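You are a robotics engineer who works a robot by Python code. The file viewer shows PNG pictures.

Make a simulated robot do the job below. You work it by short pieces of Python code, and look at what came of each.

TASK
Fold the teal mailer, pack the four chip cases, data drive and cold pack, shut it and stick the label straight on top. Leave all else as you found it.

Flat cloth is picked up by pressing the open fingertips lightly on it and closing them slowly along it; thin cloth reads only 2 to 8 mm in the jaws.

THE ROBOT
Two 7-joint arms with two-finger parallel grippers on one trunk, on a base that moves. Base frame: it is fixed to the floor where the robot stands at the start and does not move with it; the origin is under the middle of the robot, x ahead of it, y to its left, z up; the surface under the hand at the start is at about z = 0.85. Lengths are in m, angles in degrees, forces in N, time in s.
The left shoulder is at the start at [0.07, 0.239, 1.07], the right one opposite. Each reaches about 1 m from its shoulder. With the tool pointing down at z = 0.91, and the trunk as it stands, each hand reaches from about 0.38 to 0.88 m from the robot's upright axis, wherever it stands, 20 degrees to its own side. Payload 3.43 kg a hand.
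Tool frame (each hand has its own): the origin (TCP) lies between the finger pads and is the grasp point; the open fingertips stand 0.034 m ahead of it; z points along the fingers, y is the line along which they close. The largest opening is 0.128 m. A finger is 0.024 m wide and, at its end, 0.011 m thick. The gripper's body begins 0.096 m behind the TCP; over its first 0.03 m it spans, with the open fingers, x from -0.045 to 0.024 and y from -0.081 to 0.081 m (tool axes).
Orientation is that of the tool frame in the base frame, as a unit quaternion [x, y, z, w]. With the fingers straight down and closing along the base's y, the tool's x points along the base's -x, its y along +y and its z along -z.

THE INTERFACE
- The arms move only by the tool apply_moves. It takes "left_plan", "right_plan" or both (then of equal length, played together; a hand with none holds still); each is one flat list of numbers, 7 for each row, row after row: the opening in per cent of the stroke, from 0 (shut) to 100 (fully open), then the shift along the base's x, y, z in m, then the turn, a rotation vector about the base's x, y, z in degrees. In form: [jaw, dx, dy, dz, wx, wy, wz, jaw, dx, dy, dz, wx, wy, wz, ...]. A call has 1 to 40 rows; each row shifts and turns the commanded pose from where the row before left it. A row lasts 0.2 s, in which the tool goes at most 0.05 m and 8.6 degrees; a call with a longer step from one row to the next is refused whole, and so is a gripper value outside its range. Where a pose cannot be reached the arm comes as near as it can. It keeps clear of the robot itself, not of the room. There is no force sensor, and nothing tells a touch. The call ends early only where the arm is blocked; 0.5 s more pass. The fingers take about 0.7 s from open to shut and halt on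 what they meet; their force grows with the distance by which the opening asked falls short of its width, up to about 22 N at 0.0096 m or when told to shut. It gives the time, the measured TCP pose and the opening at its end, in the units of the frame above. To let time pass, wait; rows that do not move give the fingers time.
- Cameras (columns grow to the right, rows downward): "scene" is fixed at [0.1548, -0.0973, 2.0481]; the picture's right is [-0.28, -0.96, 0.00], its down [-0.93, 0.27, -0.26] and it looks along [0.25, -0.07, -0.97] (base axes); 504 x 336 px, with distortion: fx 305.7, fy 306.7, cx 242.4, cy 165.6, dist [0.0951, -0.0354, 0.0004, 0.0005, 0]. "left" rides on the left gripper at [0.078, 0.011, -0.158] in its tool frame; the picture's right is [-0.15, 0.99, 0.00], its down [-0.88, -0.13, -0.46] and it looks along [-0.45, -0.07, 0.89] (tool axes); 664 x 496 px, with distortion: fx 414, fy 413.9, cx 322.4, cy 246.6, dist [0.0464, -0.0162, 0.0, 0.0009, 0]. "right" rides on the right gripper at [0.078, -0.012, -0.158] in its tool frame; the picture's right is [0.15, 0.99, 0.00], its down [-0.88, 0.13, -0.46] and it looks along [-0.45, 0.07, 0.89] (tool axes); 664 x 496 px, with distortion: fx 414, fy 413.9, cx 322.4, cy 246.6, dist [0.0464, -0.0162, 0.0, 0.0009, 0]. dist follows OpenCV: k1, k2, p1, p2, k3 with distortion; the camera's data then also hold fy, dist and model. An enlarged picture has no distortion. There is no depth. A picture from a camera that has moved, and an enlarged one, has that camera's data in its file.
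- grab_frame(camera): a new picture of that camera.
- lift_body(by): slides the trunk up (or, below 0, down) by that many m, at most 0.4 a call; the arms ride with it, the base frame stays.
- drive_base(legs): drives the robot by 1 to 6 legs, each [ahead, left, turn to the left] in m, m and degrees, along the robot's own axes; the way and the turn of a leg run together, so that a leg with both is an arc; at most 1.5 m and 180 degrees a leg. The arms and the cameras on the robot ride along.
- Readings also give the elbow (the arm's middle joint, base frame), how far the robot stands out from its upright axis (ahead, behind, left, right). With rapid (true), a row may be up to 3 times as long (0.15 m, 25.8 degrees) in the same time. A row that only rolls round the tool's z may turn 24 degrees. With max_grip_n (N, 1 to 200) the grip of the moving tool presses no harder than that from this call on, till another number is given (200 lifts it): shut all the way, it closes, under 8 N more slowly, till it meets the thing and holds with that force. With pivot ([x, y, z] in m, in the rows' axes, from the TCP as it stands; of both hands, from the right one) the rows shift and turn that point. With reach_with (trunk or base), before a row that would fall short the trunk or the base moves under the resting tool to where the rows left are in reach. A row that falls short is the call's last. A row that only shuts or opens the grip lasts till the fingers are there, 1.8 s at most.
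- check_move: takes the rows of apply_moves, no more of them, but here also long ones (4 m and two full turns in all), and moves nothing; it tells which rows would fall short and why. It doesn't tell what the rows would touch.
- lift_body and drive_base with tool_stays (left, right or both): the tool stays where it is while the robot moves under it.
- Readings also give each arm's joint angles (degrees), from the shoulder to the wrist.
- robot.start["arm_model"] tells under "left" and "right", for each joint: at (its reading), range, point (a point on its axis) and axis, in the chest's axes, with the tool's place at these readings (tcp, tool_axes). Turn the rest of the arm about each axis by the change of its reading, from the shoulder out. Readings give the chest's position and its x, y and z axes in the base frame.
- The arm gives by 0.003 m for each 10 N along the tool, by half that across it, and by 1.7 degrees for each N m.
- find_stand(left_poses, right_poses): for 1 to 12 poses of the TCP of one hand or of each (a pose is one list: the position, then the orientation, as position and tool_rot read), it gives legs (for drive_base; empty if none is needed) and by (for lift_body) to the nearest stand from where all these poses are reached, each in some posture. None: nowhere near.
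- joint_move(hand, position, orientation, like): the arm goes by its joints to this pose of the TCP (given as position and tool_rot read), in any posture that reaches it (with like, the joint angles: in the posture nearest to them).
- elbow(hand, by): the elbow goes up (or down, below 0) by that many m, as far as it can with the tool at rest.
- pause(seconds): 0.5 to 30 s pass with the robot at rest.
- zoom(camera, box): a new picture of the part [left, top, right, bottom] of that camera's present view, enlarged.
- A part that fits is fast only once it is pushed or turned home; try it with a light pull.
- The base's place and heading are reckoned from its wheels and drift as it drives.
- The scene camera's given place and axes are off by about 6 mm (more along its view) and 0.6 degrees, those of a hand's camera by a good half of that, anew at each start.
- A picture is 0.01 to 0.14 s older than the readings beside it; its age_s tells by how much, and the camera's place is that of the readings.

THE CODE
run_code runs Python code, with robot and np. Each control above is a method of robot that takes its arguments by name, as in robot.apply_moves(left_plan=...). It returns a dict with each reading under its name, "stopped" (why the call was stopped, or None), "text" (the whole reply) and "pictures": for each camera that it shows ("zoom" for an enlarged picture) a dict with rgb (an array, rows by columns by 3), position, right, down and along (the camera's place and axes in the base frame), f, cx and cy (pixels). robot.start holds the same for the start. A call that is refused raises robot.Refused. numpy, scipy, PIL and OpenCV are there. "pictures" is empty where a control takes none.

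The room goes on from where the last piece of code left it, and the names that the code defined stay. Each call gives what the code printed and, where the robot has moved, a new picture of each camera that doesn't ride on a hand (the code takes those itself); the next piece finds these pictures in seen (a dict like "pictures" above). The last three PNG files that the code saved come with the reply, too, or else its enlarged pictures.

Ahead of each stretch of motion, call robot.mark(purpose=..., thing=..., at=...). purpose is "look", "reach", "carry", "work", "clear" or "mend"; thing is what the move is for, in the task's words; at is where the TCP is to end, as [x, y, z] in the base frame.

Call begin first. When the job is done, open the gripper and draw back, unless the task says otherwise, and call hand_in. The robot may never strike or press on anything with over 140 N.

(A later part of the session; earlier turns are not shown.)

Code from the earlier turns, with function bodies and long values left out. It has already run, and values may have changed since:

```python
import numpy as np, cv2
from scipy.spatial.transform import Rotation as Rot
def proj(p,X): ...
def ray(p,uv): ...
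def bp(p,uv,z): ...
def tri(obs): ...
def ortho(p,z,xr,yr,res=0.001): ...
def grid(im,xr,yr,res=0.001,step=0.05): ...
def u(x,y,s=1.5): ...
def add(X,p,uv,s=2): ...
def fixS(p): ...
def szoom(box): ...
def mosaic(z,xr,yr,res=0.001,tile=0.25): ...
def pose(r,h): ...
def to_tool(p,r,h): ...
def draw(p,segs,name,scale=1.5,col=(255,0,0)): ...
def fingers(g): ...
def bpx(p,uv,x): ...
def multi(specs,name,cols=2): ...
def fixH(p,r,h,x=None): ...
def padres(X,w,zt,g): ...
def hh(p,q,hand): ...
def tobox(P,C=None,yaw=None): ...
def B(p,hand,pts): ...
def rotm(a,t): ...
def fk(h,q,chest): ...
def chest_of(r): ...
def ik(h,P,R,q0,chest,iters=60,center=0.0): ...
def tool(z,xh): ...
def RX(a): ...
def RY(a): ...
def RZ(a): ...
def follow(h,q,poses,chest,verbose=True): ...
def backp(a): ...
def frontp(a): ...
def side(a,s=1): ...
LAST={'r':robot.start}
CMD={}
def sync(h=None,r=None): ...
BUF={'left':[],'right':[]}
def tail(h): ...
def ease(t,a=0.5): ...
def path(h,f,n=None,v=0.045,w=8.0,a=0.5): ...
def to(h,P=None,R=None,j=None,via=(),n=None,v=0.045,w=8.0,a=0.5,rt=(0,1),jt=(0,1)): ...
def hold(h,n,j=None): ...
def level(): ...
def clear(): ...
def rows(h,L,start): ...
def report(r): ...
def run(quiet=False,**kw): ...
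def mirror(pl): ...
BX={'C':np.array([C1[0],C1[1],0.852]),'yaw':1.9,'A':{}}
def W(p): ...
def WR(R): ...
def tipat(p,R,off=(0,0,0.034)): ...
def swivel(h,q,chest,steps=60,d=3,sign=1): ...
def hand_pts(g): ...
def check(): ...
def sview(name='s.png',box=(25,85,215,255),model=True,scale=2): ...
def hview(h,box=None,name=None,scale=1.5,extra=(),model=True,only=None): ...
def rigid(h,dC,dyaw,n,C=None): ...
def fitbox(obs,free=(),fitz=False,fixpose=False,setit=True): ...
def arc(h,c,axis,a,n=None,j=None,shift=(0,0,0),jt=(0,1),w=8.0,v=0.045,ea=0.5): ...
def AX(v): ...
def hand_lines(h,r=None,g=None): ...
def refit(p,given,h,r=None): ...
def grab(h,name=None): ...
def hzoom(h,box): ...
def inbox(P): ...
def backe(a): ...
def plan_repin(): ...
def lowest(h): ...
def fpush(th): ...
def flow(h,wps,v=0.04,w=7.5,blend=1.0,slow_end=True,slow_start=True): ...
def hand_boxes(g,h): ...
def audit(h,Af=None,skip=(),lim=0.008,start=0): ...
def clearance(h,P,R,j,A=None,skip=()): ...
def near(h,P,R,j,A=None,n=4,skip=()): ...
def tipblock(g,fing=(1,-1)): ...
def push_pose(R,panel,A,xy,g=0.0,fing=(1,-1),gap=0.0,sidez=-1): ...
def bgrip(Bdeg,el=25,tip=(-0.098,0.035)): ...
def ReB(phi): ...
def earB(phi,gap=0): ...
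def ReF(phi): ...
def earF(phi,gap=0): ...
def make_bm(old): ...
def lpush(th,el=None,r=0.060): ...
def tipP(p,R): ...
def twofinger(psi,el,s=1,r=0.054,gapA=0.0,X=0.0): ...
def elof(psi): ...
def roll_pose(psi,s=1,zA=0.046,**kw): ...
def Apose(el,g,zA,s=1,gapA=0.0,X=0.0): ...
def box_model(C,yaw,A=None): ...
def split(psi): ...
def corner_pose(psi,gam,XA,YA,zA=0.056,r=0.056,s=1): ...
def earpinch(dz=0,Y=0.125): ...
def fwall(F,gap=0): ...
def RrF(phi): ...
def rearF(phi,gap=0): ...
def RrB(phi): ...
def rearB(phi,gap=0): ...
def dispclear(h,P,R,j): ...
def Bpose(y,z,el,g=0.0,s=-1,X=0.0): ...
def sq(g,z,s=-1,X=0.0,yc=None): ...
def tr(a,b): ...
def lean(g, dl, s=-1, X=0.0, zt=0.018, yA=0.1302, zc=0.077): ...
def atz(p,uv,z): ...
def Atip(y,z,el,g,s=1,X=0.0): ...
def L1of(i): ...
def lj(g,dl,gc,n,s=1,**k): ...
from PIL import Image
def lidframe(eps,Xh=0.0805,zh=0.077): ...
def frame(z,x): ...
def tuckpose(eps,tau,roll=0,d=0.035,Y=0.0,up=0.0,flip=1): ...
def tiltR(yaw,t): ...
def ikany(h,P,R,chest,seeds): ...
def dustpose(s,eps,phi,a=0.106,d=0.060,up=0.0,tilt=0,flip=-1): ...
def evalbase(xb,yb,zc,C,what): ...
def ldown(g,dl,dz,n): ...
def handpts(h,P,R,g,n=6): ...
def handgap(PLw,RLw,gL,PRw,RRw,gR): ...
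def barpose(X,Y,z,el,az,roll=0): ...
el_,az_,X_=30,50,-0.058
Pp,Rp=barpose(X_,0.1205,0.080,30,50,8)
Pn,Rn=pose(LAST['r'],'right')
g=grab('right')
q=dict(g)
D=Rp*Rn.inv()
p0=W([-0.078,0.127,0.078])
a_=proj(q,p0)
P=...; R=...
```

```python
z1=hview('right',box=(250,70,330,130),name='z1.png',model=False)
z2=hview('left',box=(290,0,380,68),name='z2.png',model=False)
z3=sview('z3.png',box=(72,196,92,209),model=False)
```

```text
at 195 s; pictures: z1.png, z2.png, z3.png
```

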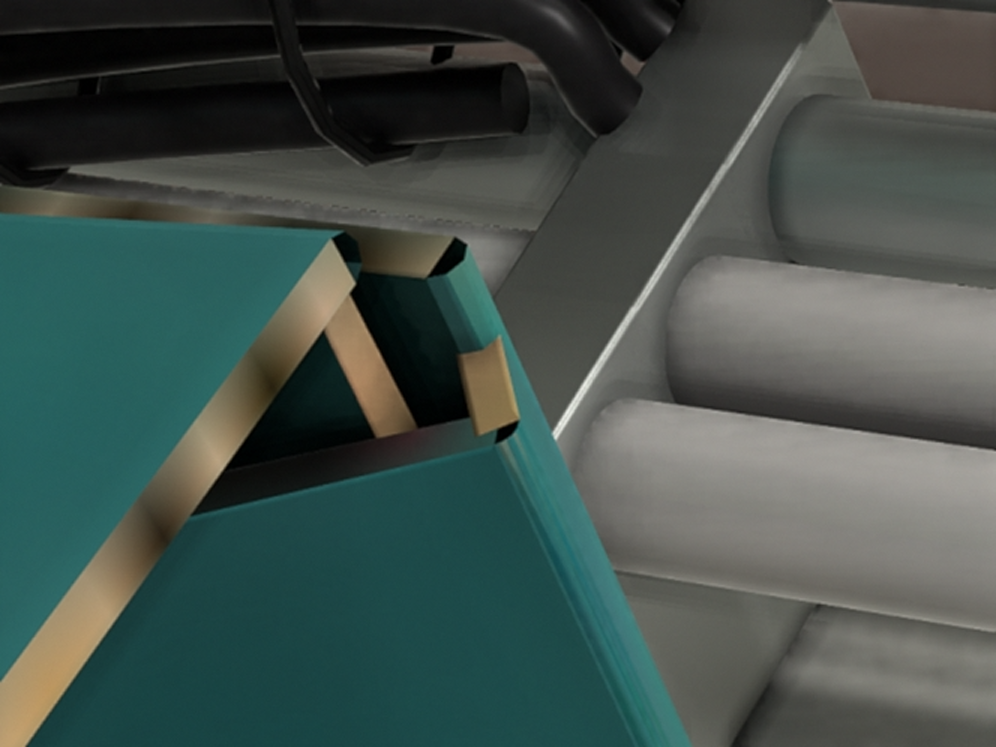

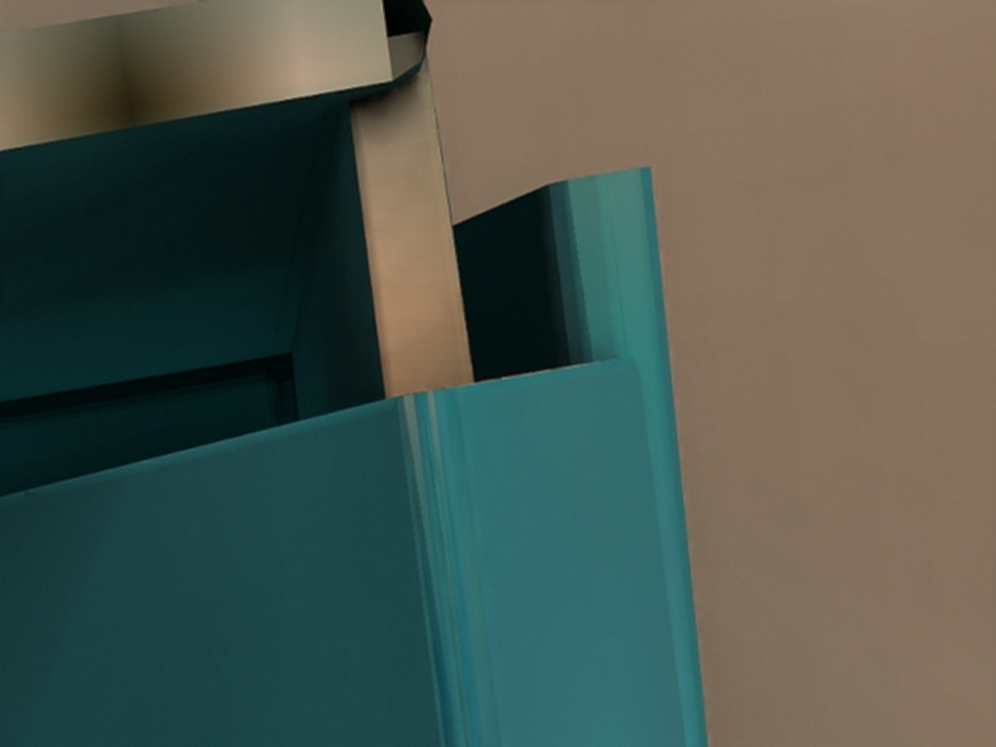

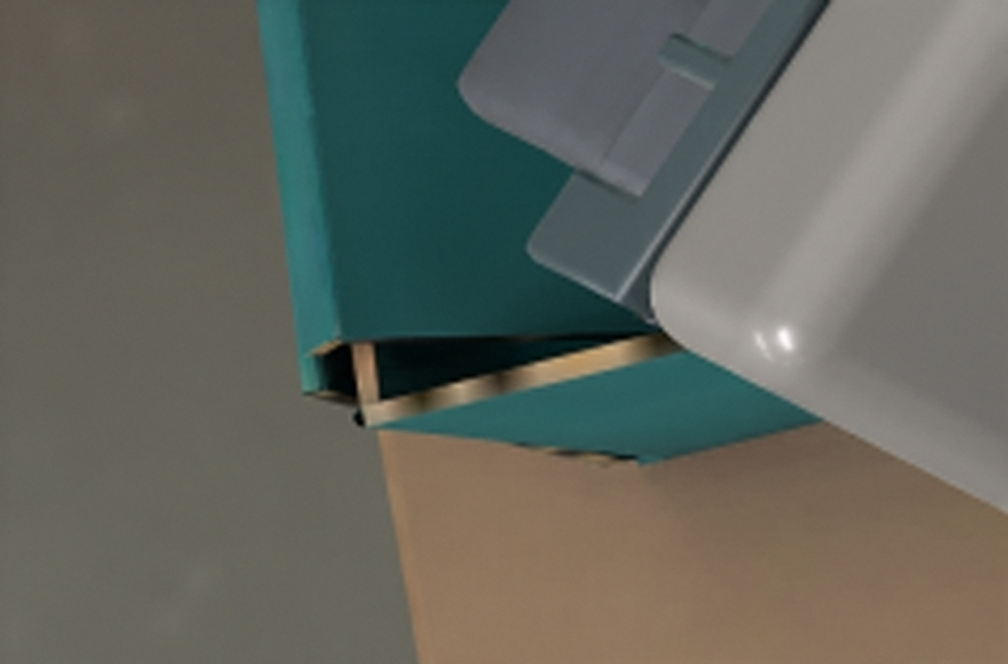

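```python
A1=u(356,288); A2=u(392,80)
X0,res=tri([(z1,A1),(z2,A2)]); print(np.round(inbox(X0),4),res)
def closest(p,uv,X):
    v=ray(p,[uv])[0]; return p['position']+v*((X-p['position'])@v)
q1=dict(z1); q1['position']=z1['position']+closest(z2,A2,X0)-closest(z1,A1,X0)
X0,res=tri([(q1,A1),(z2,A2)]); o=inbox(X0); print('ref',np.round(o,4))
for nm,a,b in [('outer top inner',(428,277),(548,185)),('outer top outer',(457,238),(622,172)),('strip outer top',(502,336),(628,359)),('strip inner top',(519,420),(458,385)),('inner top corner',(496,445),(400,396))]:
    X,res=tri([(q1,u(*a)),(z2,u(*b))]); print(nm,np.round((inbox(X)-o)*1000,1),res)
def onY(p,uv,Y):
    a=inbox(p['position']); b=inbox(p['position']+ray(p,[uv])[0]); return a+(b-a)*(Y-a[1])/(b[1]-a[1])
def onX(p,uv,X):
    a=inbox(p['position']); b=inbox(p['position']+ray(p,[uv])[0]); return a+(b-a)*(X-a[0])/(b[0]-a[0])
zc=o[2]-0.002
for nm,b in [('ear in root',(352,102)),('ear in far',(385,397)),('ear out root',(430,80)),('ear out far',(472,380))]: print(nm,np.round((atz(z2,u(*b),zc)-o)*1000,1))
Yi=atz(z2,u(370,250),zc)[1]; Yo=atz(z2,u(452,230),zc)[1]
for nm,a,Y in [('ear in a',(325,333),Yi),('ear in b',(376,437),Yi),('ear out a',(351,297),Yo),('ear out b',(417,429),Yo)]: print(nm,np.round((onY(q1,u(*a),Y)-o)*1000,1))
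Xs=inbox(tri([(q1,u(502,336)),(z2,u(628,359))])[0])[0]
for nm,a in [('strip ob',(459,355)),('strip ib',(478,435)),('strip ot',(502,336)),('strip it',(519,420)),('inner hinge side',(470,418))]: print(nm,np.round((onX(q1,u(*a),Xs)-o)*1000,1))
```

```text
[-0.0838  0.1386  0.0762] [array([-0.9,  4.8]), array([ 5.2, -6.9])]
ref [-0.0836  0.1383  0.0762]
outer top inner [2.7 3.6 0.2] [array([-0.4,  2.3]), array([ 2.5, -3.2])]
outer top outer [2.6 5.6 0.6] [array([-1.1,  5.5]), array([ 6.3, -8. ])]
strip outer top [6.9 5.  1.5] [array([-0.3,  1.5]), array([ 1.7, -2.1])]
strip inner top [6.8 0.4 5.3] [array([-0.2,  1.3]), array([ 1.5, -1.9])]
inner top corner [ 6.9 -1.1  5. ] [array([-0.1,  0.6]), array([ 0.7, -0.9])]
ear in root [ 0.2 -0.9 -2. ]
ear in far [ 6.9 -1.1 -2. ]
ear out root [ 0.   1.1 -2. ]
ear out far [ 6.9  1.2 -2. ]
ear in a [ 1.8 -1.  -2. ]
ear in b [ 7.6 -1.  -2. ]
ear out a [ 1.8  1.2 -1.9]
ear out b [ 9.   1.2 -1.8]
strip ob [ 6.9  3.7 -0. ]
strip ib [ 6.9 -0.6  3.7]
strip ot [6.9 5.1 1.4]
strip it [6.9 0.6 5.2]
inner hinge side [6.9 0.3 2.7]
at 195 s; pictures: none, as the robot has not moved
```

```python
BX['C']=W([0,o[1]-0.1245,0])*[1,1,0]+[0,0,0.8505]; print(BX['C'])
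clear()
def lq(g,dl,gc,n,zt=0.014): P,R,_=lean(g,dl,s=1,zt=zt,yA=0.1295); return (P,R,gc/0.00128,n)
flow('left',[lq(0.041,6,0.041,1.5,zt=0.016),lq(0.034,9,0.030,2),lq(0.022,9,0.016,2.5),lq(0.0178,9,0.0150,2)],blend=0.6); hold('left',1)
P,R=barpose(-0.067,0.1205,0.092,27,50,8)
hold('right',2); to('right',P,R,0,via=[barpose(-0.069,0.115,0.112,29,50,8)[0]],n=6); level()
for i,((Pa,Ra,ja),(Pb,Rb,_)) in enumerate(zip(BUF['left'],BUF['right'])): print(i,handgap(Pa,Ra,ja*0.00128,Pb,Rb,0),end=' ')
assert check()
robot.mark(purpose="mend",thing="teal mailer: left inner wall tabs",at=[float(v) for v in P])
r=run()
def bright(p,nm,g=1.5,gam=0.65):
    im=(255*np.clip(p['rgb']/255.*g,0,1)**gam).astype(np.uint8); Image.fromarray(im).resize((996,747),Image.BICUBIC).save(nm)
z2=hzoom('left',(220,0,460,180)); bright(z2,'z2.png')
z1=hzoom('right',(215,140,335,230)); bright(z1,'z1.png')
```

```text
[0.5335 0.2855 0.8505]
0 (0.028, 'body') 1 (0.028, 'body') 2 (0.028, 'body') 3 (0.027, 'cam') 4 (0.024, 'wrist') 5 (0.024, 'cam') 6 (0.022, 'cam') 7 (0.023, 'cam') 8 (0.023, 'cam') 9 (0.023, 'cam') 10 rows; every row is in reach
left pos [0.5369 0.4112 0.8968] err mm [ 0.3  0.5 -0.7] rot err [-0.7  0.   0. ] open 0.0175 q [85.8, 23.0, -95.7, 93.2, 82.4, -90.6, 69.2] elb [0.3912, 0.6805, 1.1785]
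right pos [0.4552 0.3928 0.9675] err mm [0.1 2.2 2.8] rot err [ 0.  -0.1  0.1] open 0.0001 q [57.0, 26.3, -78.1, 129.6, -163.9, 62.9, -28.4] elb [0.322, -0.0969, 0.9988]
t 197.2 stopped None
at 197 s; pictures: scene, z2.png, z1.png
```

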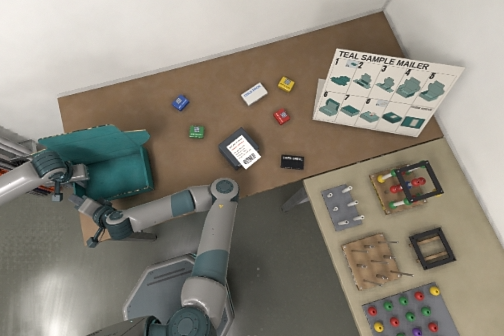

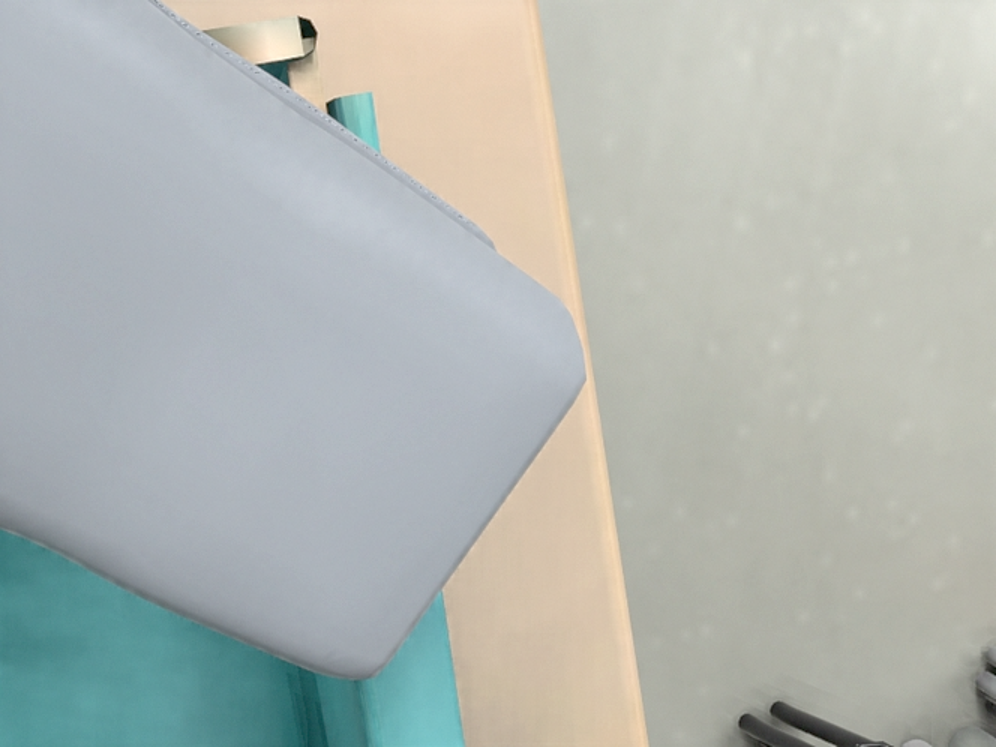

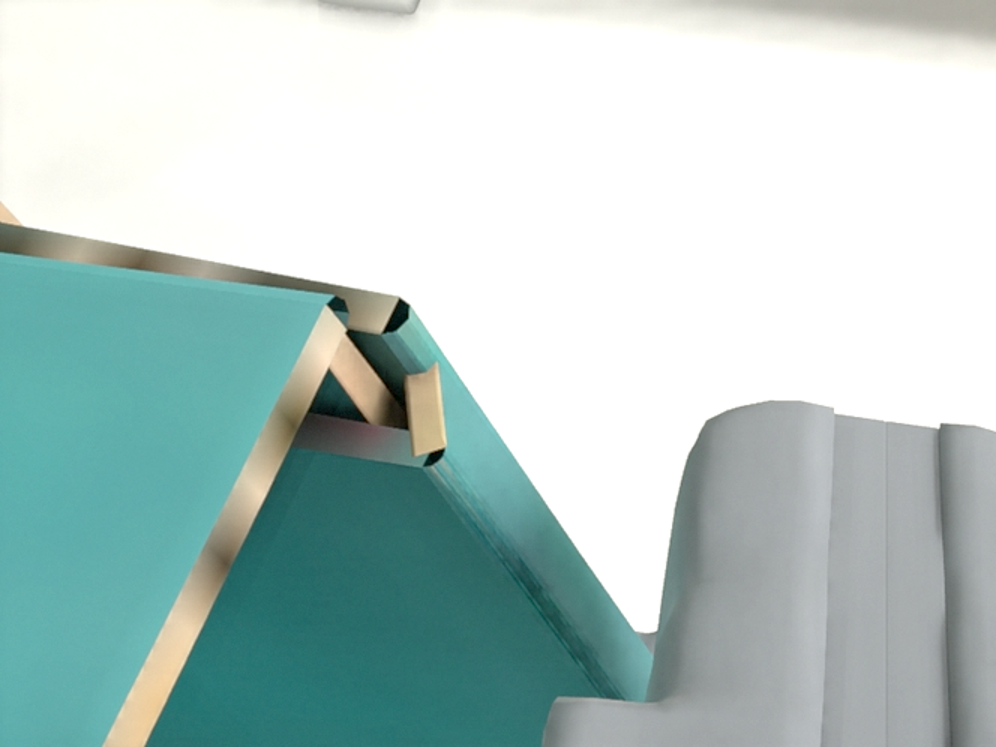

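```python
z2=hzoom('left',(250,150,400,330)); bright(z2,'z2.png',2.0,0.6)
z3=sview('z3.png',box=(76,160,106,196),model=False)
def alpha(p,a,b,X=-0.078):
    A_=onX(p,u(*a),X); B_=onX(p,u(*b),X); d=(B_-A_)*1000; return np.round(d,1),round(float(np.degrees(np.arctan2(d[2],-d[1]))),1)
print(alpha(z1,(407,378),(414,456)),alpha(z1,(438,364),(446,449)))
```

```text
(array([ 0. , -4.8,  2.7]), 29.9) (array([ 0. , -5.2,  3. ]), 29.8)
at 197 s; pictures: z2.png, z3.png
```

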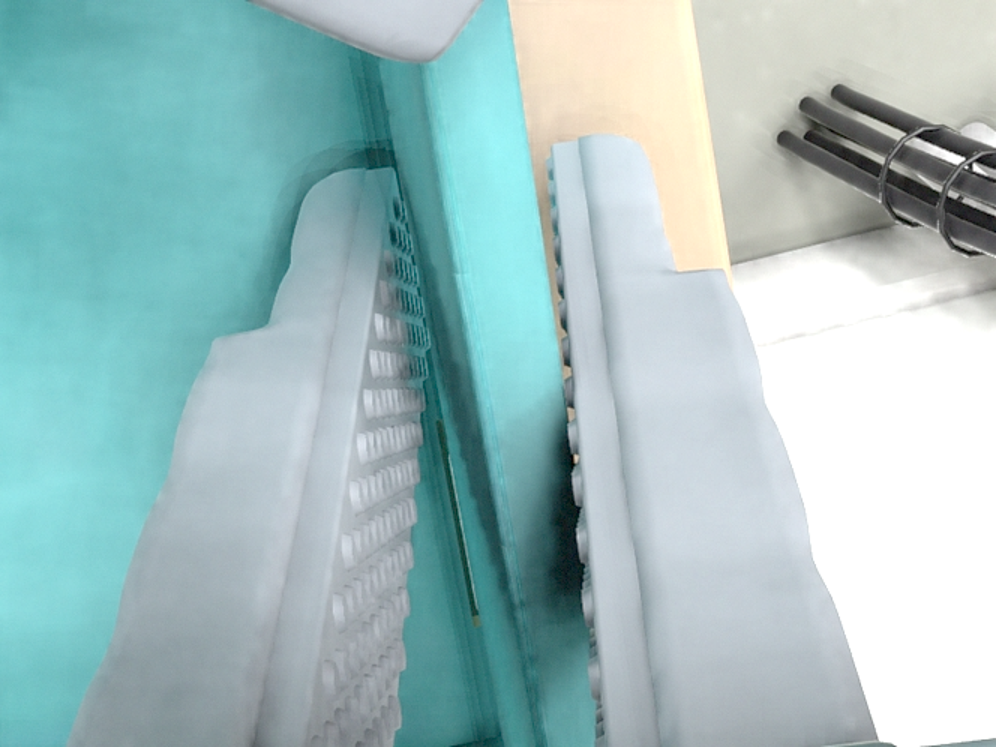

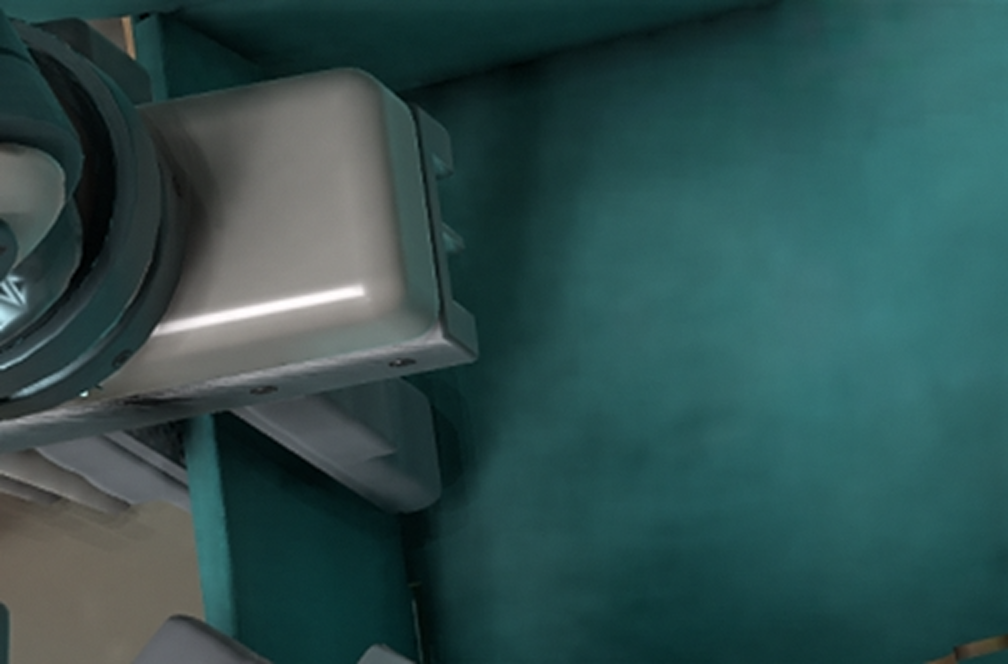

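```python
zb=hzoom('left',(295,240,345,315))
clear()
P,R=barpose(-0.067,0.1195,0.073,27,50,8)
to('right',P,R,0,n=5); hold('right',2)
assert check()
robot.mark(purpose="work",thing="teal mailer: left inner wall, press down",at=[float(v) for v in P])
r=run()
z1=hzoom('right',(230,150,330,225)); bright(z1,'z1.png')
z2=hzoom('left',(295,240,345,315))
im=np.hstack([zb['rgb'][:,200:464],z2['rgb'][:,200:464]]); im=(255*np.clip(im/255.*2.0,0,1)**0.6).astype(np.uint8); Image.fromarray(im).resize((792,747),Image.BICUBIC).save('z2.png')
z3=hzoom('left',(220,0,460,180)); bright(z3,'z3.png',1.2,0.8)
```

```text
7 rows; every row is in reach
left pos [0.5375 0.4111 0.896 ] err mm [ 0.9  0.4 -1.5] rot err [-0.7 -0.1 -0. ] open 0.0178 q [85.6, 23.0, -95.8, 93.0, 82.3, -90.4, 69.1] elb [0.3912, 0.6805, 1.1785]
right pos [0.4561 0.3919 0.9535] err mm [1.1 2.3 7.8] rot err [ 0.9 -0.7  0.3] open 0.0001 q [47.9, 25.1, -70.5, 128.6, -164.4, 62.2, -37.4] elb [0.2915, -0.0858, 0.9523]
t 198.7 stopped None
at 199 s; pictures: scene, z1.png, z2.png, z3.png
```

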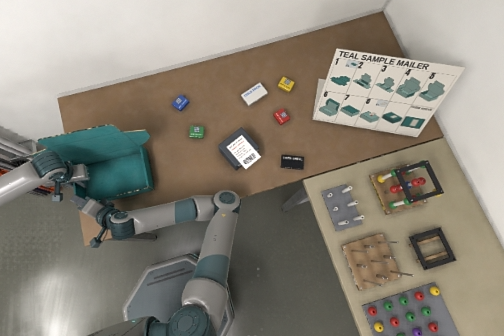

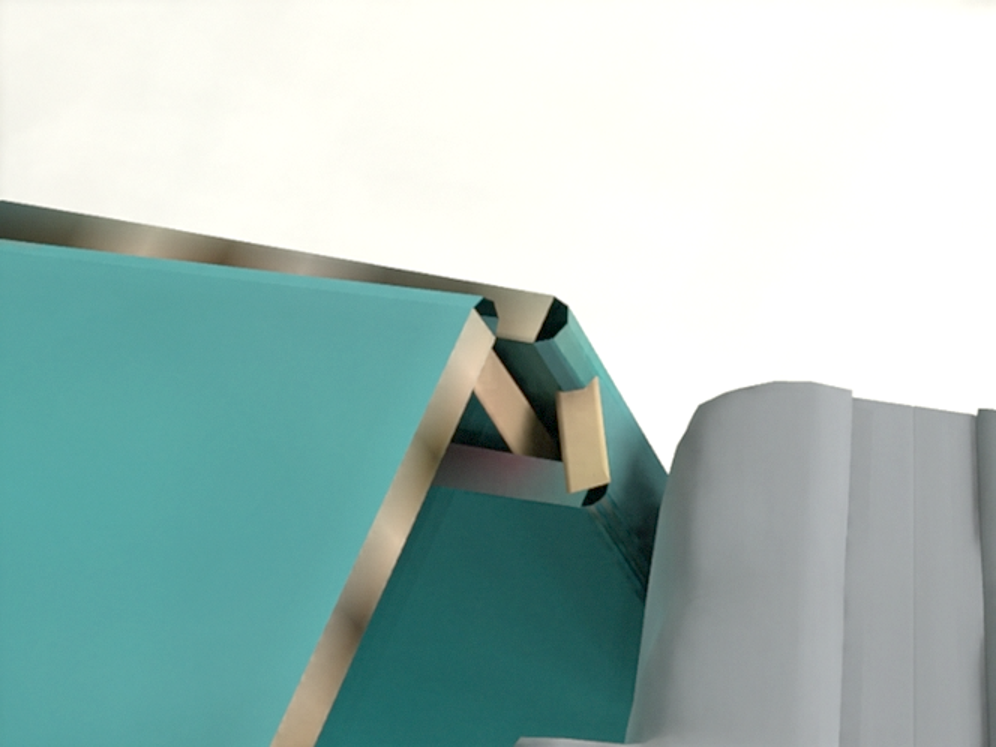

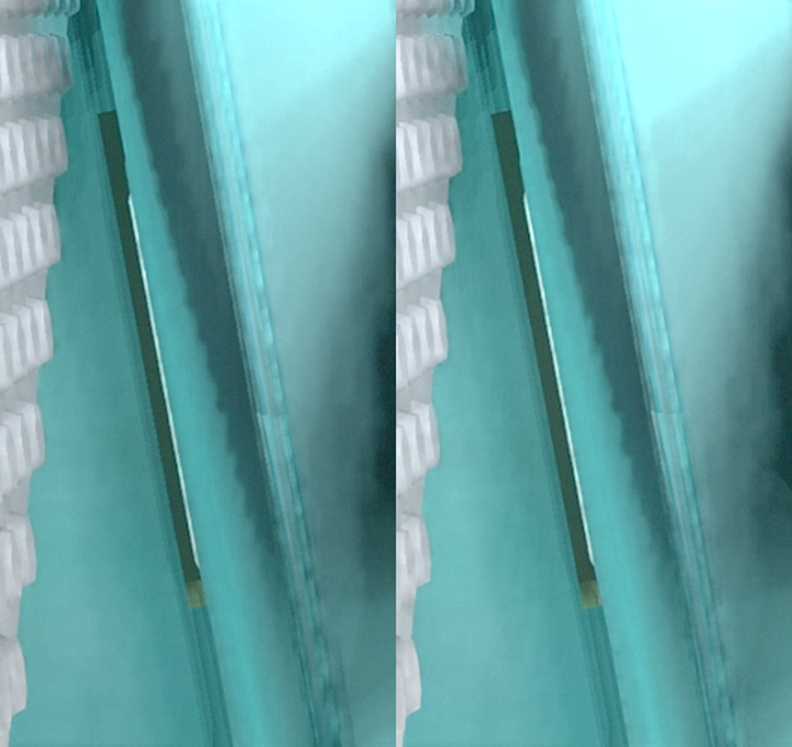

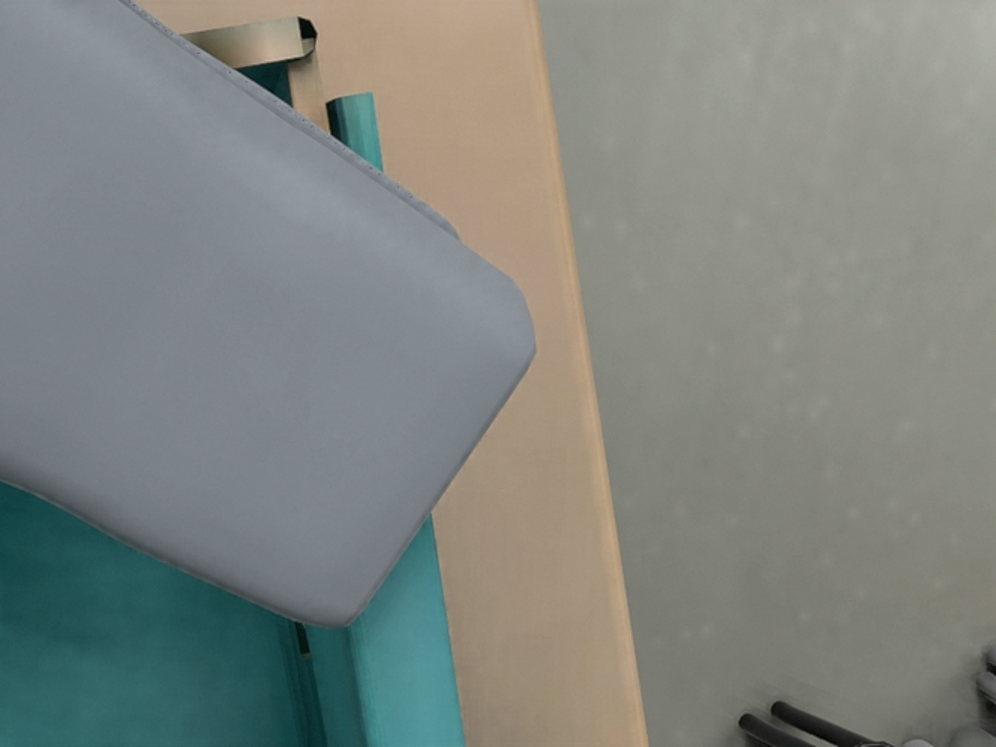

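```python
print(alpha(z1,(558,392),(569,492)))
zA=sview('zA.png',box=(140,178,158,195),model=False)
zB=sview('zB.png',box=(72,157,92,172),model=False)
zC=hzoom('left',(300,300,400,345)); bright(zC,'zC.png',2.0,0.6)
```

```text
(array([ 0. , -4.9,  2.7]), 28.4)
at 199 s; pictures: zA.png, zB.png, zC.png
```

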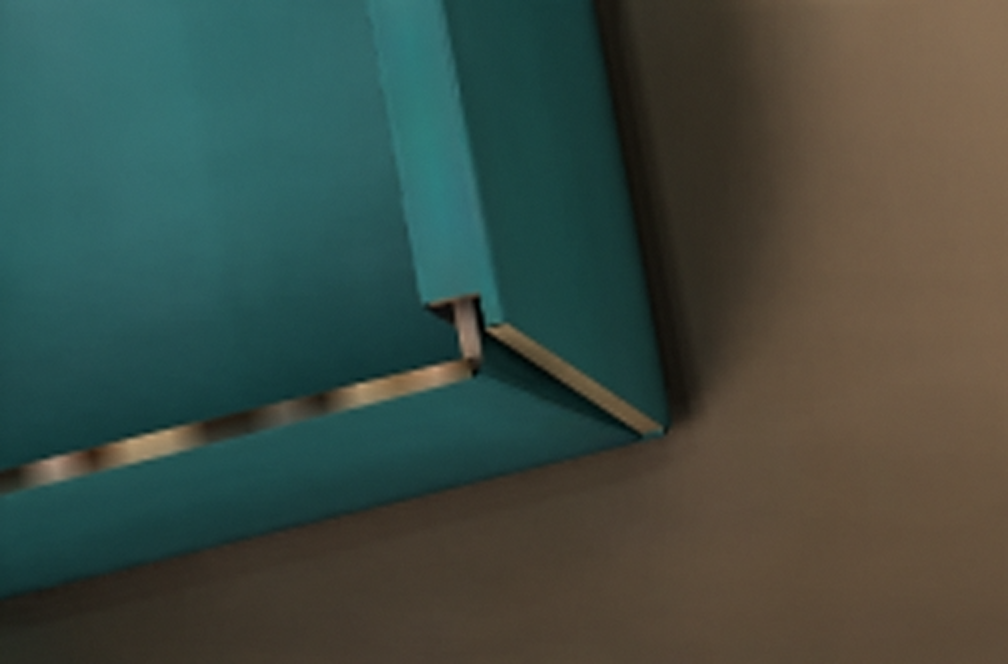

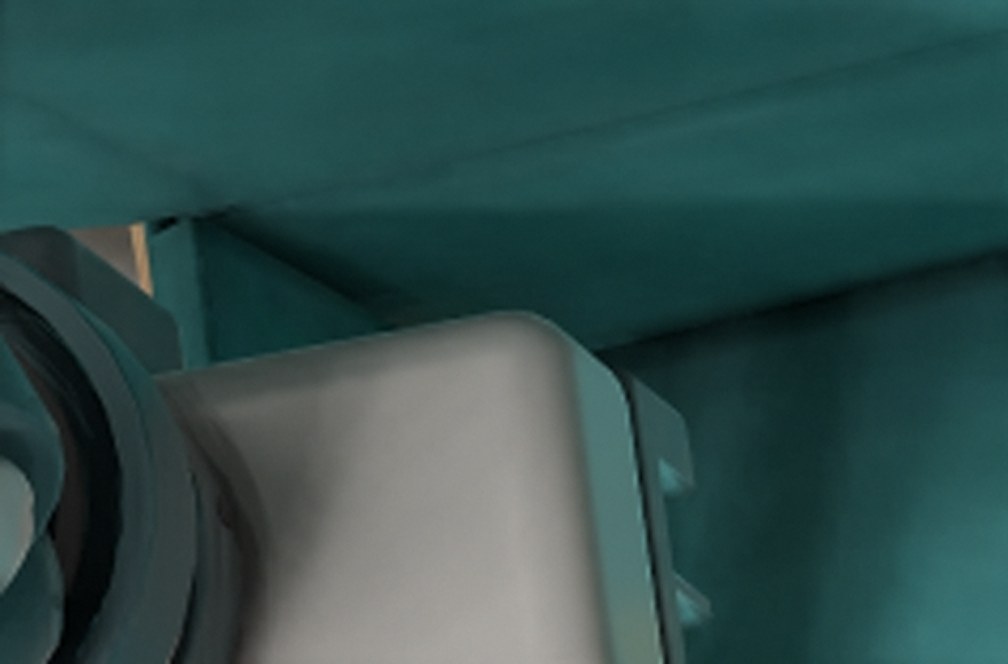

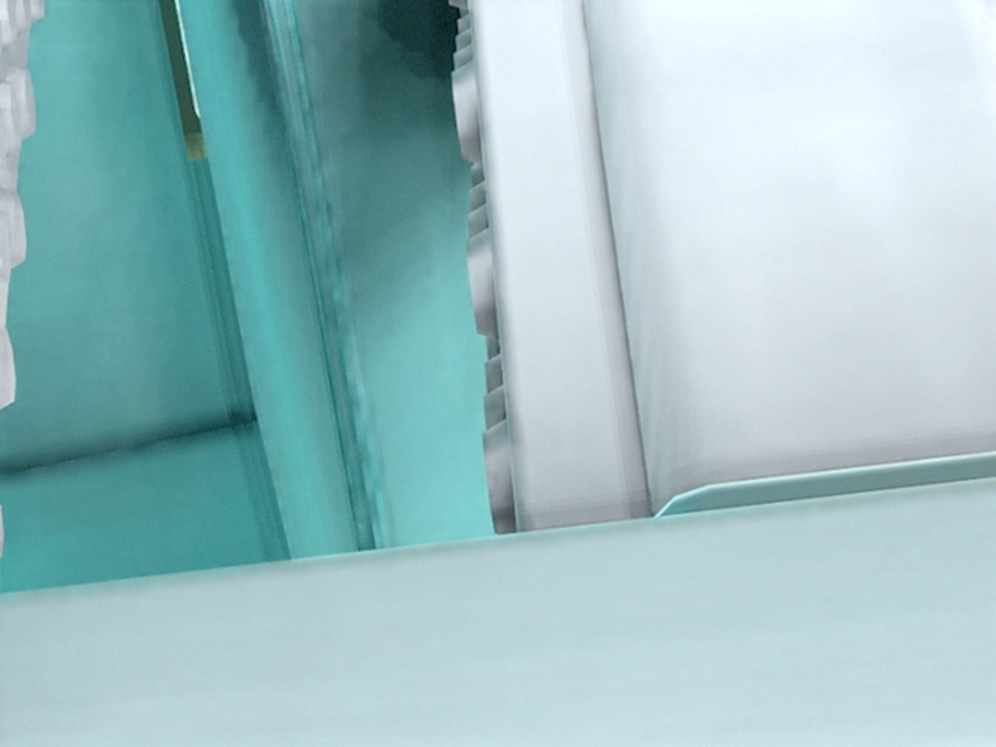

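```python
clear()
P,R=barpose(-0.067,0.1145,0.0715,27,50,8)
to('right',P,R,0,n=4); hold('right',2)
assert check()
robot.mark(purpose="work",thing="teal mailer: left inner wall, press down",at=[float(v) for v in P])
r=run()
z1=hzoom('right',(230,150,330,225)); bright(z1,'z1.png')
z2=hzoom('left',(295,240,345,315))
im=np.hstack([zb['rgb'][:,200:464],z2['rgb'][:,200:464]]); im=(255*np.clip(im/255.*2.0,0,1)**0.6).astype(np.uint8); Image.fromarray(im).resize((792,747),Image.BICUBIC).save('z2.png')
z3=hzoom('left',(220,0,460,180)); bright(z3,'z3.png',1.2,0.8)
```

```text
6 rows; every row is in reach
left pos [0.5363 0.4105 0.8971] err mm [-0.3 -0.2 -0.4] rot err [-0.7  0.  -0.1] open 0.0176 q [85.6, 22.9, -95.8, 93.0, 82.3, -90.3, 69.2] elb [0.3912, 0.6805, 1.1785]
right pos [0.4558 0.3875 0.9523] err mm [0.9 2.9 8.1] rot err [ 1.3 -0.7  0.7] open 0.0001 q [47.6, 25.6, -70.4, 128.7, -164.4, 61.2, -37.5] elb [0.2871, -0.0944, 0.9512]
t 200.0 stopped None
at 200 s; pictures: scene, z1.png, z2.png, z3.png
```

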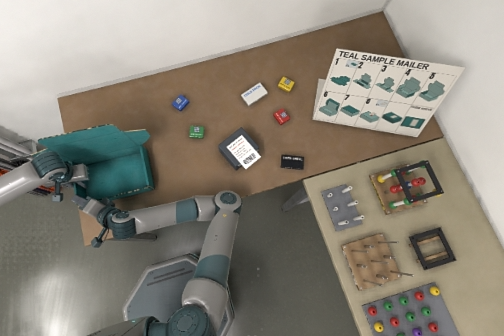

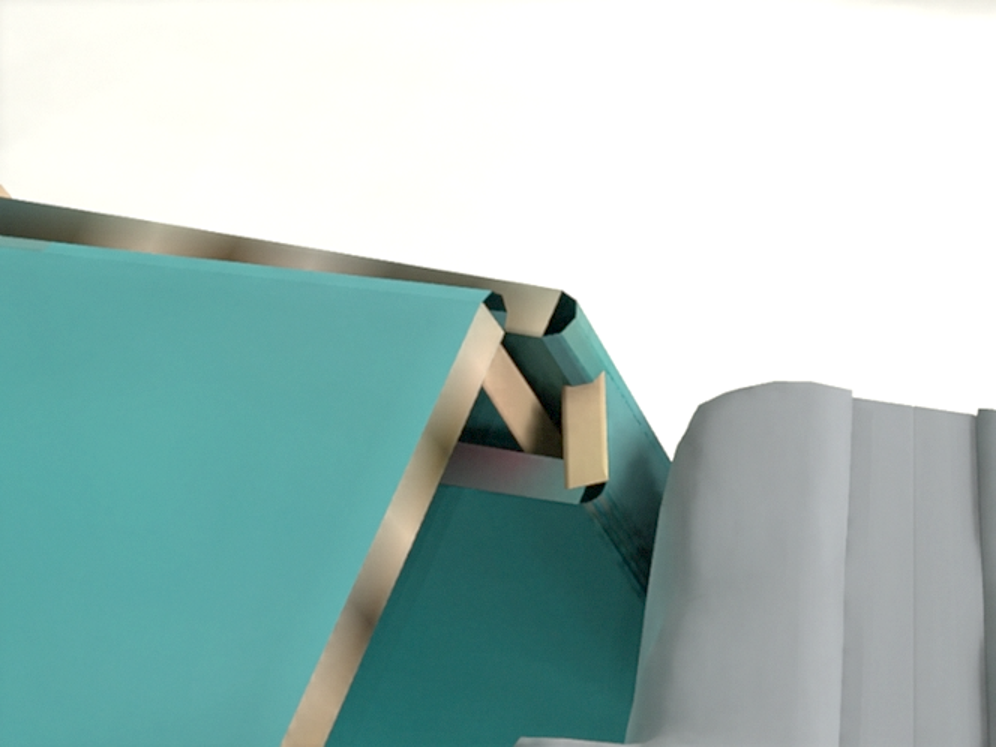

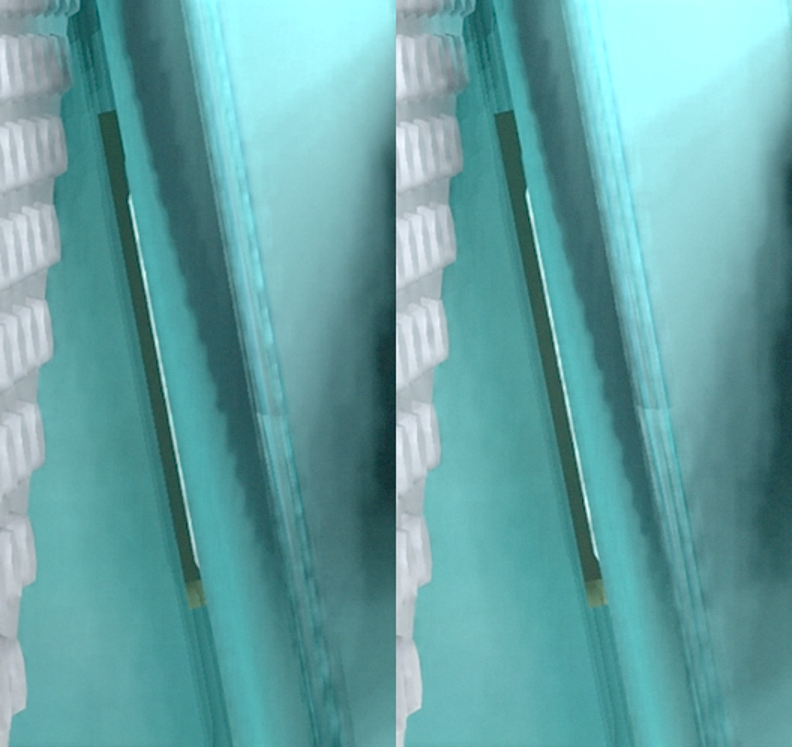

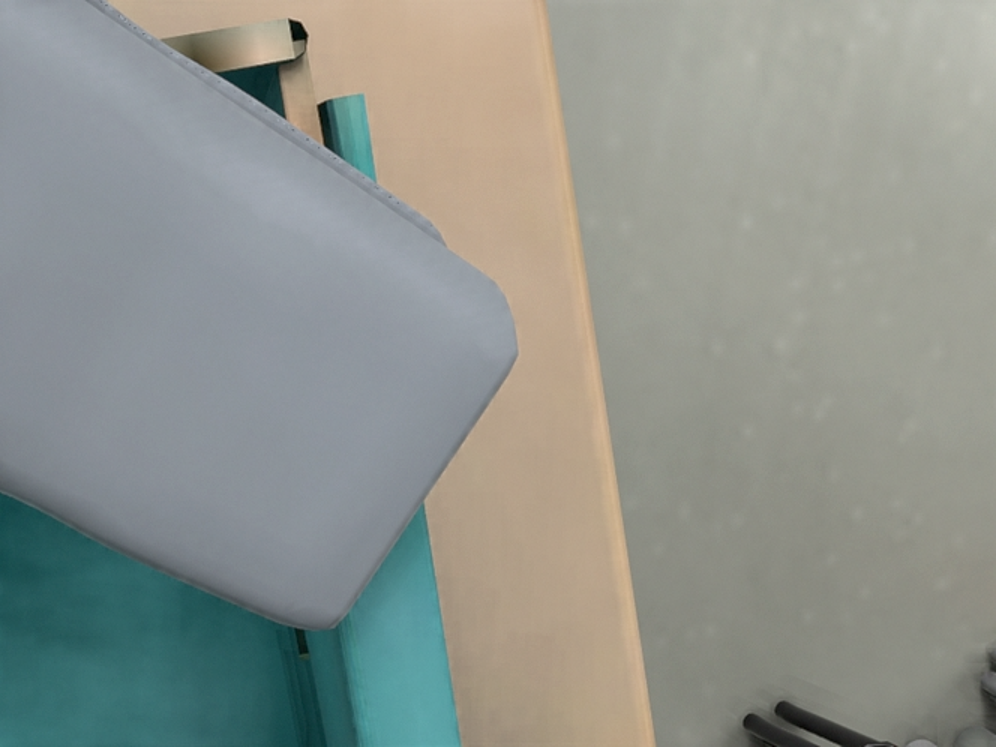

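```python
print(alpha(z1,(563,386),(567,488)))
BX['C']=BX['C']+[0,-0.001,0]
def straddle(el,az,g,xA,zB,YB=0.119,roll=8):
    R=WR(RZ(az-90)*side(el,-1))*Rot.from_rotvec([0,0,np.radians(roll)])
    Rb=RZ(-BX['yaw'])*R; b=Rb.apply([0,g/2,0.034]); a=Rb.apply([[x,-g/2,0.034] for x in(-0.012,0.012)])
    Xc=xA-a[:,0].max()
    return W([Xc,YB-b[1],zB-b[2]]),R,g/0.00128,np.round([Xc+b[0],zB-b[2]+a[:,2].mean(),YB-b[1]+a[:,1].mean()],3)
PLq,RLq,_=CMD['left']
for el in(30,35,40):
  for az in(25,35,45):
    for g in(0.04,0.05):
        P,R,j,info=straddle(el,az,g,-0.0835,0.079); print(el,az,g,'XB,zA,YA',info,handgap(PLq,RLq,0.017,P,R,g),near('right',P,R,j,dict(F=90,L2=90,L3=90),3,skip=('L1','L2','L3','FL'))[1:])
```

```text
(array([ 0. , -5.2,  2.4]), 24.7)
30 25 0.04 XB,zA,YA [-0.067  0.045  0.116] (0.042, 'cam') [(8.7, ('F', 'finger+1')), (33.8, ('base', 'finger-1'))]
30 25 0.05 XB,zA,YA [-0.062  0.036  0.115] (0.04, 'cam') [(11.3, ('F', 'finger+1')), (25.4, ('base', 'finger-1'))]
30 35 0.04 XB,zA,YA [-0.07   0.045  0.112] (0.043, 'cam') [(6.4, ('F', 'finger+1')), (33.7, ('base', 'finger-1'))]
30 35 0.05 XB,zA,YA [-0.065  0.036  0.111] (0.042, 'cam') [(9.1, ('F', 'finger+1')), (25.4, ('base', 'finger-1'))]
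30 45 0.04 XB,zA,YA [-0.073  0.045  0.109] (0.044, 'cam') [(3.9, ('F', 'finger+1')), (33.7, ('base', 'finger-1'))]
30 45 0.05 XB,zA,YA [-0.069  0.036  0.106] (0.044, 'cam') [(6.3, ('F', 'finger+1')), (25.3, ('base', 'finger-1'))]
35 25 0.04 XB,zA,YA [-0.065  0.047  0.114] (0.029, 'cam') [(11.0, ('F', 'finger+1')), (36.3, ('base', 'finger-1'))]
35 25 0.05 XB,zA,YA [-0.059  0.038  0.113] (0.026, 'cam') [(14.4, ('F', 'finger+1')), (28.4, ('base', 'finger-1'))]
35 35 0.04 XB,zA,YA [-0.068  0.047  0.111] (0.03, 'cam') [(8.2, ('F', 'finger+1')), (36.2, ('base', 'finger-1'))]
35 35 0.05 XB,zA,YA [-0.062  0.038  0.108] (0.028, 'cam') [(11.7, ('F', 'finger+1')), (28.3, ('base', 'finger-1'))]
35 45 0.04 XB,zA,YA [-0.071  0.047  0.107] (0.031, 'cam') [(5.0, ('F', 'finger+1')), (36.1, ('base', 'finger-1'))]
35 45 0.05 XB,zA,YA [-0.066  0.038  0.104] (0.031, 'cam') [(8.3, ('F', 'finger+1')), (28.2, ('base', 'finger-1'))]
40 25 0.04 XB,zA,YA [-0.062  0.049  0.113] (0.015, 'cam') [(13.4, ('F', 'finger+1')), (39.1, ('base', 'finger-1'))]
40 25 0.05 XB,zA,YA [-0.056  0.041  0.112] (0.012, 'cam') [(17.7, ('F', 'finger+1')), (31.7, ('base', 'finger-1'))]
40 35 0.04 XB,zA,YA [-0.065  0.049  0.109] (0.016, 'cam') [(10.2, ('F', 'finger+1')), (39.0, ('base', 'finger-1'))]
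40 35 0.05 XB,zA,YA [-0.059  0.041  0.106] (0.015, 'cam') [(14.5, ('F', 'finger+1')), (31.6, ('base', 'finger-1'))]
40 45 0.04 XB,zA,YA [-0.069  0.049  0.105] (0.018, 'cam') [(6.4, ('F', 'finger+1')), (38.9, ('base', 'finger-1'))]
40 45 0.05 XB,zA,YA [-0.064  0.041  0.101] (0.018, 'cam') [(10.5, ('F', 'finger+1')), (31.5, ('base', 'finger-1'))]
at 200 s; pictures: none, as the robot has not moved
```

```python
clear()
E_,A_,G_=33,46,0.05
P0,R0_,_=CMD['right']
Pa,Ra,ja,_=straddle(E_,A_,0.012,-0.101,0.095,YB=0.105)
Pb,Rb,jb,_=straddle(E_,A_,G_,-0.099,0.090,YB=0.113)
Pc,Rc,jc,info=straddle(E_,A_,G_,-0.0820,0.087); print(info)
flow('right',[(P0+[0,0,0.02],R0_,0,1.5),(Pa,Ra,0,2),(Pb,Rb,jb,3),(Pc,Rc,jc,4)],blend=0.6); hold('right',1)
for i,(P,R,j) in enumerate(BUF['right']): print(i,handgap(PLq,RLq,0.017,P,R,j*0.00128),near('right',P,R,j,dict(L2=90,L3=90),2))
assert check()
```

```text
[-0.066  0.045  0.104]
0 (0.029, 'cam') [(-0.9, ('L2', 'finger-1')), (-0.4, ('L3', 'finger-1'))]
1 (0.03, 'cam') [(8.8, ('L2', 'finger-1')), (9.8, ('L3', 'finger-1'))]
2 (0.043, 'cam') [(7.8, ('F', 'finger-1')), (16.0, ('L3', 'finger-1'))]
3 (0.056, 'cam') [(11.9, ('F', 'finger-1')), (14.0, ('F', 'finger+1'))]
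4 (0.057, 'cam') [(9.9, ('F', 'finger-1')), (12.3, ('F', 'finger+1'))]
5 (0.054, 'cam') [(11.0, ('F', 'finger-1')), (11.8, ('F', 'finger+1'))]
6 (0.052, 'cam') [(11.8, ('F', 'finger-1')), (13.0, ('F', 'finger+1'))]
7 (0.049, 'cam') [(9.7, ('F', 'finger-1')), (12.6, ('L2', 'finger+1'))]
8 (0.045, 'cam') [(6.1, ('F', 'finger-1')), (10.4, ('L2', 'finger+1'))]
9 (0.041, 'cam') [(2.0, ('F', 'finger-1')), (9.2, ('L2', 'finger+1'))]
10 (0.037, 'cam') [(-0.6, ('F', 'finger-1')), (8.3, ('L2', 'finger+1'))]
11 (0.035, 'cam') [(-1.9, ('F', 'finger-1')), (7.7, ('L2', 'finger+1'))]
12 (0.035, 'cam') [(-1.9, ('F', 'finger-1')), (7.7, ('L2', 'finger+1'))]
13 rows; every row is in reach
at 200 s; pictures: scene
```

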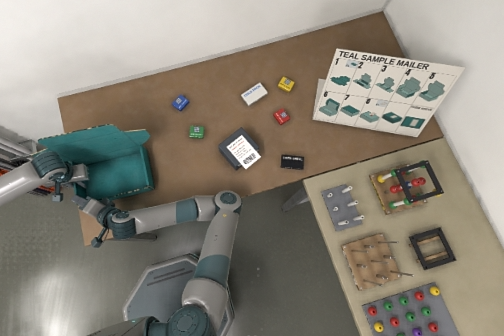

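```python
clear()
Pc,Rc,jc,info=straddle(E_,A_,G_,-0.081,0.087)
flow('right',[(P0+[0,0,0.022],R0_,0,1.5),(Pa,Ra,0,2),(Pb,Rb,jb,3),(Pc,Rc,jc,4)],blend=0.6); hold('right',1)
assert check()
robot.mark(purpose="mend",thing="teal mailer: front wall upright",at=[float(v) for v in Pc])
r=run()
def tabcmp():
    z2=hzoom('left',(295,240,345,315))
    im=np.hstack([zb['rgb'][:,200:464],z2['rgb'][:,200:464]]); im=(255*np.clip(im/255.*2.0,0,1)**0.6).astype(np.uint8); Image.fromarray(im).resize((792,747),Image.BICUBIC).save('z2.png')
tabcmp()
z1=hzoom('right',(200,110,420,275)); bright(z1,'z1.png',1.2,0.8)
z3=hzoom('left',(220,0,460,180)); bright(z3,'z3.png',1.2,0.8)
```

```text
13 rows; every row is in reach
left pos [0.5386 0.4125 0.8965] err mm [ 2.   1.8 -1. ] rot err [-0.7  0.1 -0.1] open 0.0171 q [85.7, 23.1, -95.7, 93.0, 82.4, -90.4, 69.1] elb [0.3912, 0.6802, 1.1785]
right pos [0.4372 0.3795 0.9363] err mm [-1.7  1.5  1. ] rot err [0.1 0.3 0.2] open 0.0504 q [48.0, 23.3, -71.2, 131.4, -162.8, 74.0, -34.8] elb [0.292, -0.0756, 0.9498]
t 202.8 stopped None
Traceback (most recent call last):
  File "code149", line 10, in <module>
    tabcmp()
    ~~~~~~^^
  File "code149", line 8, in tabcmp
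    z2=hzoom('left',(295,240,345,315))
  File "code33", line 14, in hzoom
    return refit(robot.zoom(camera=h,box=[int(b) for b in box])['pictures']['zoom'],g,h)
  File "code33", line 5, in refit
    D=R.as_matrix()@Rc(m).T@Rc(given); q=dict(p)
                    ~~^^^
TypeError: 'scipy.spatial.transform._rotation.Rotation' object is not callable
at 203 s; pictures: scene, 580_zoom.png
```

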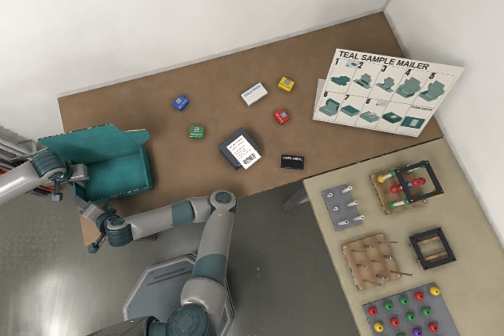

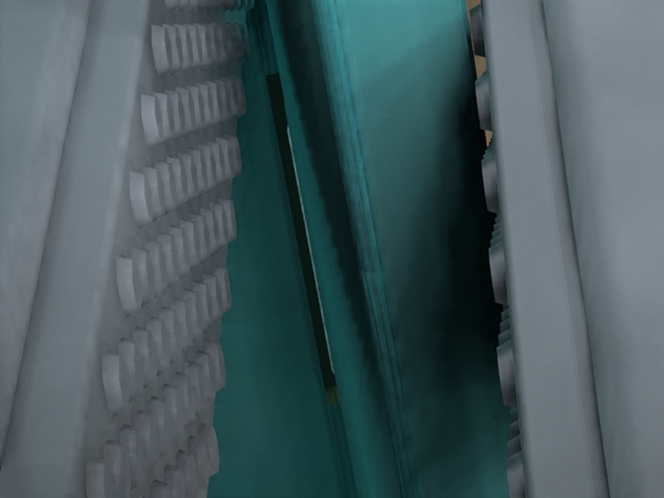

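```python
Rstr=Rc
def Rc(p): return np.c_[p['right'],p['down'],p['along']]
tabcmp()
z1=hzoom('right',(200,110,420,275)); bright(z1,'z1.png',1.2,0.8)
z3=hzoom('left',(220,0,460,180)); bright(z3,'z3.png',1.2,0.8)
g=grab('left'); g0=robot.grab_frame(camera='left')['pictures']['left']; print(g['along'],g0['along'],g['right'],g0['right'])
```

```text
[-0.4305 -0.0587 -0.9008] [ 0.4526  0.0478 -0.8905] [ 0.1499 -0.9886 -0.0071] [0.1717 0.9752 0.1397]
at 203 s; pictures: z2.png, z1.png, z3.png
```

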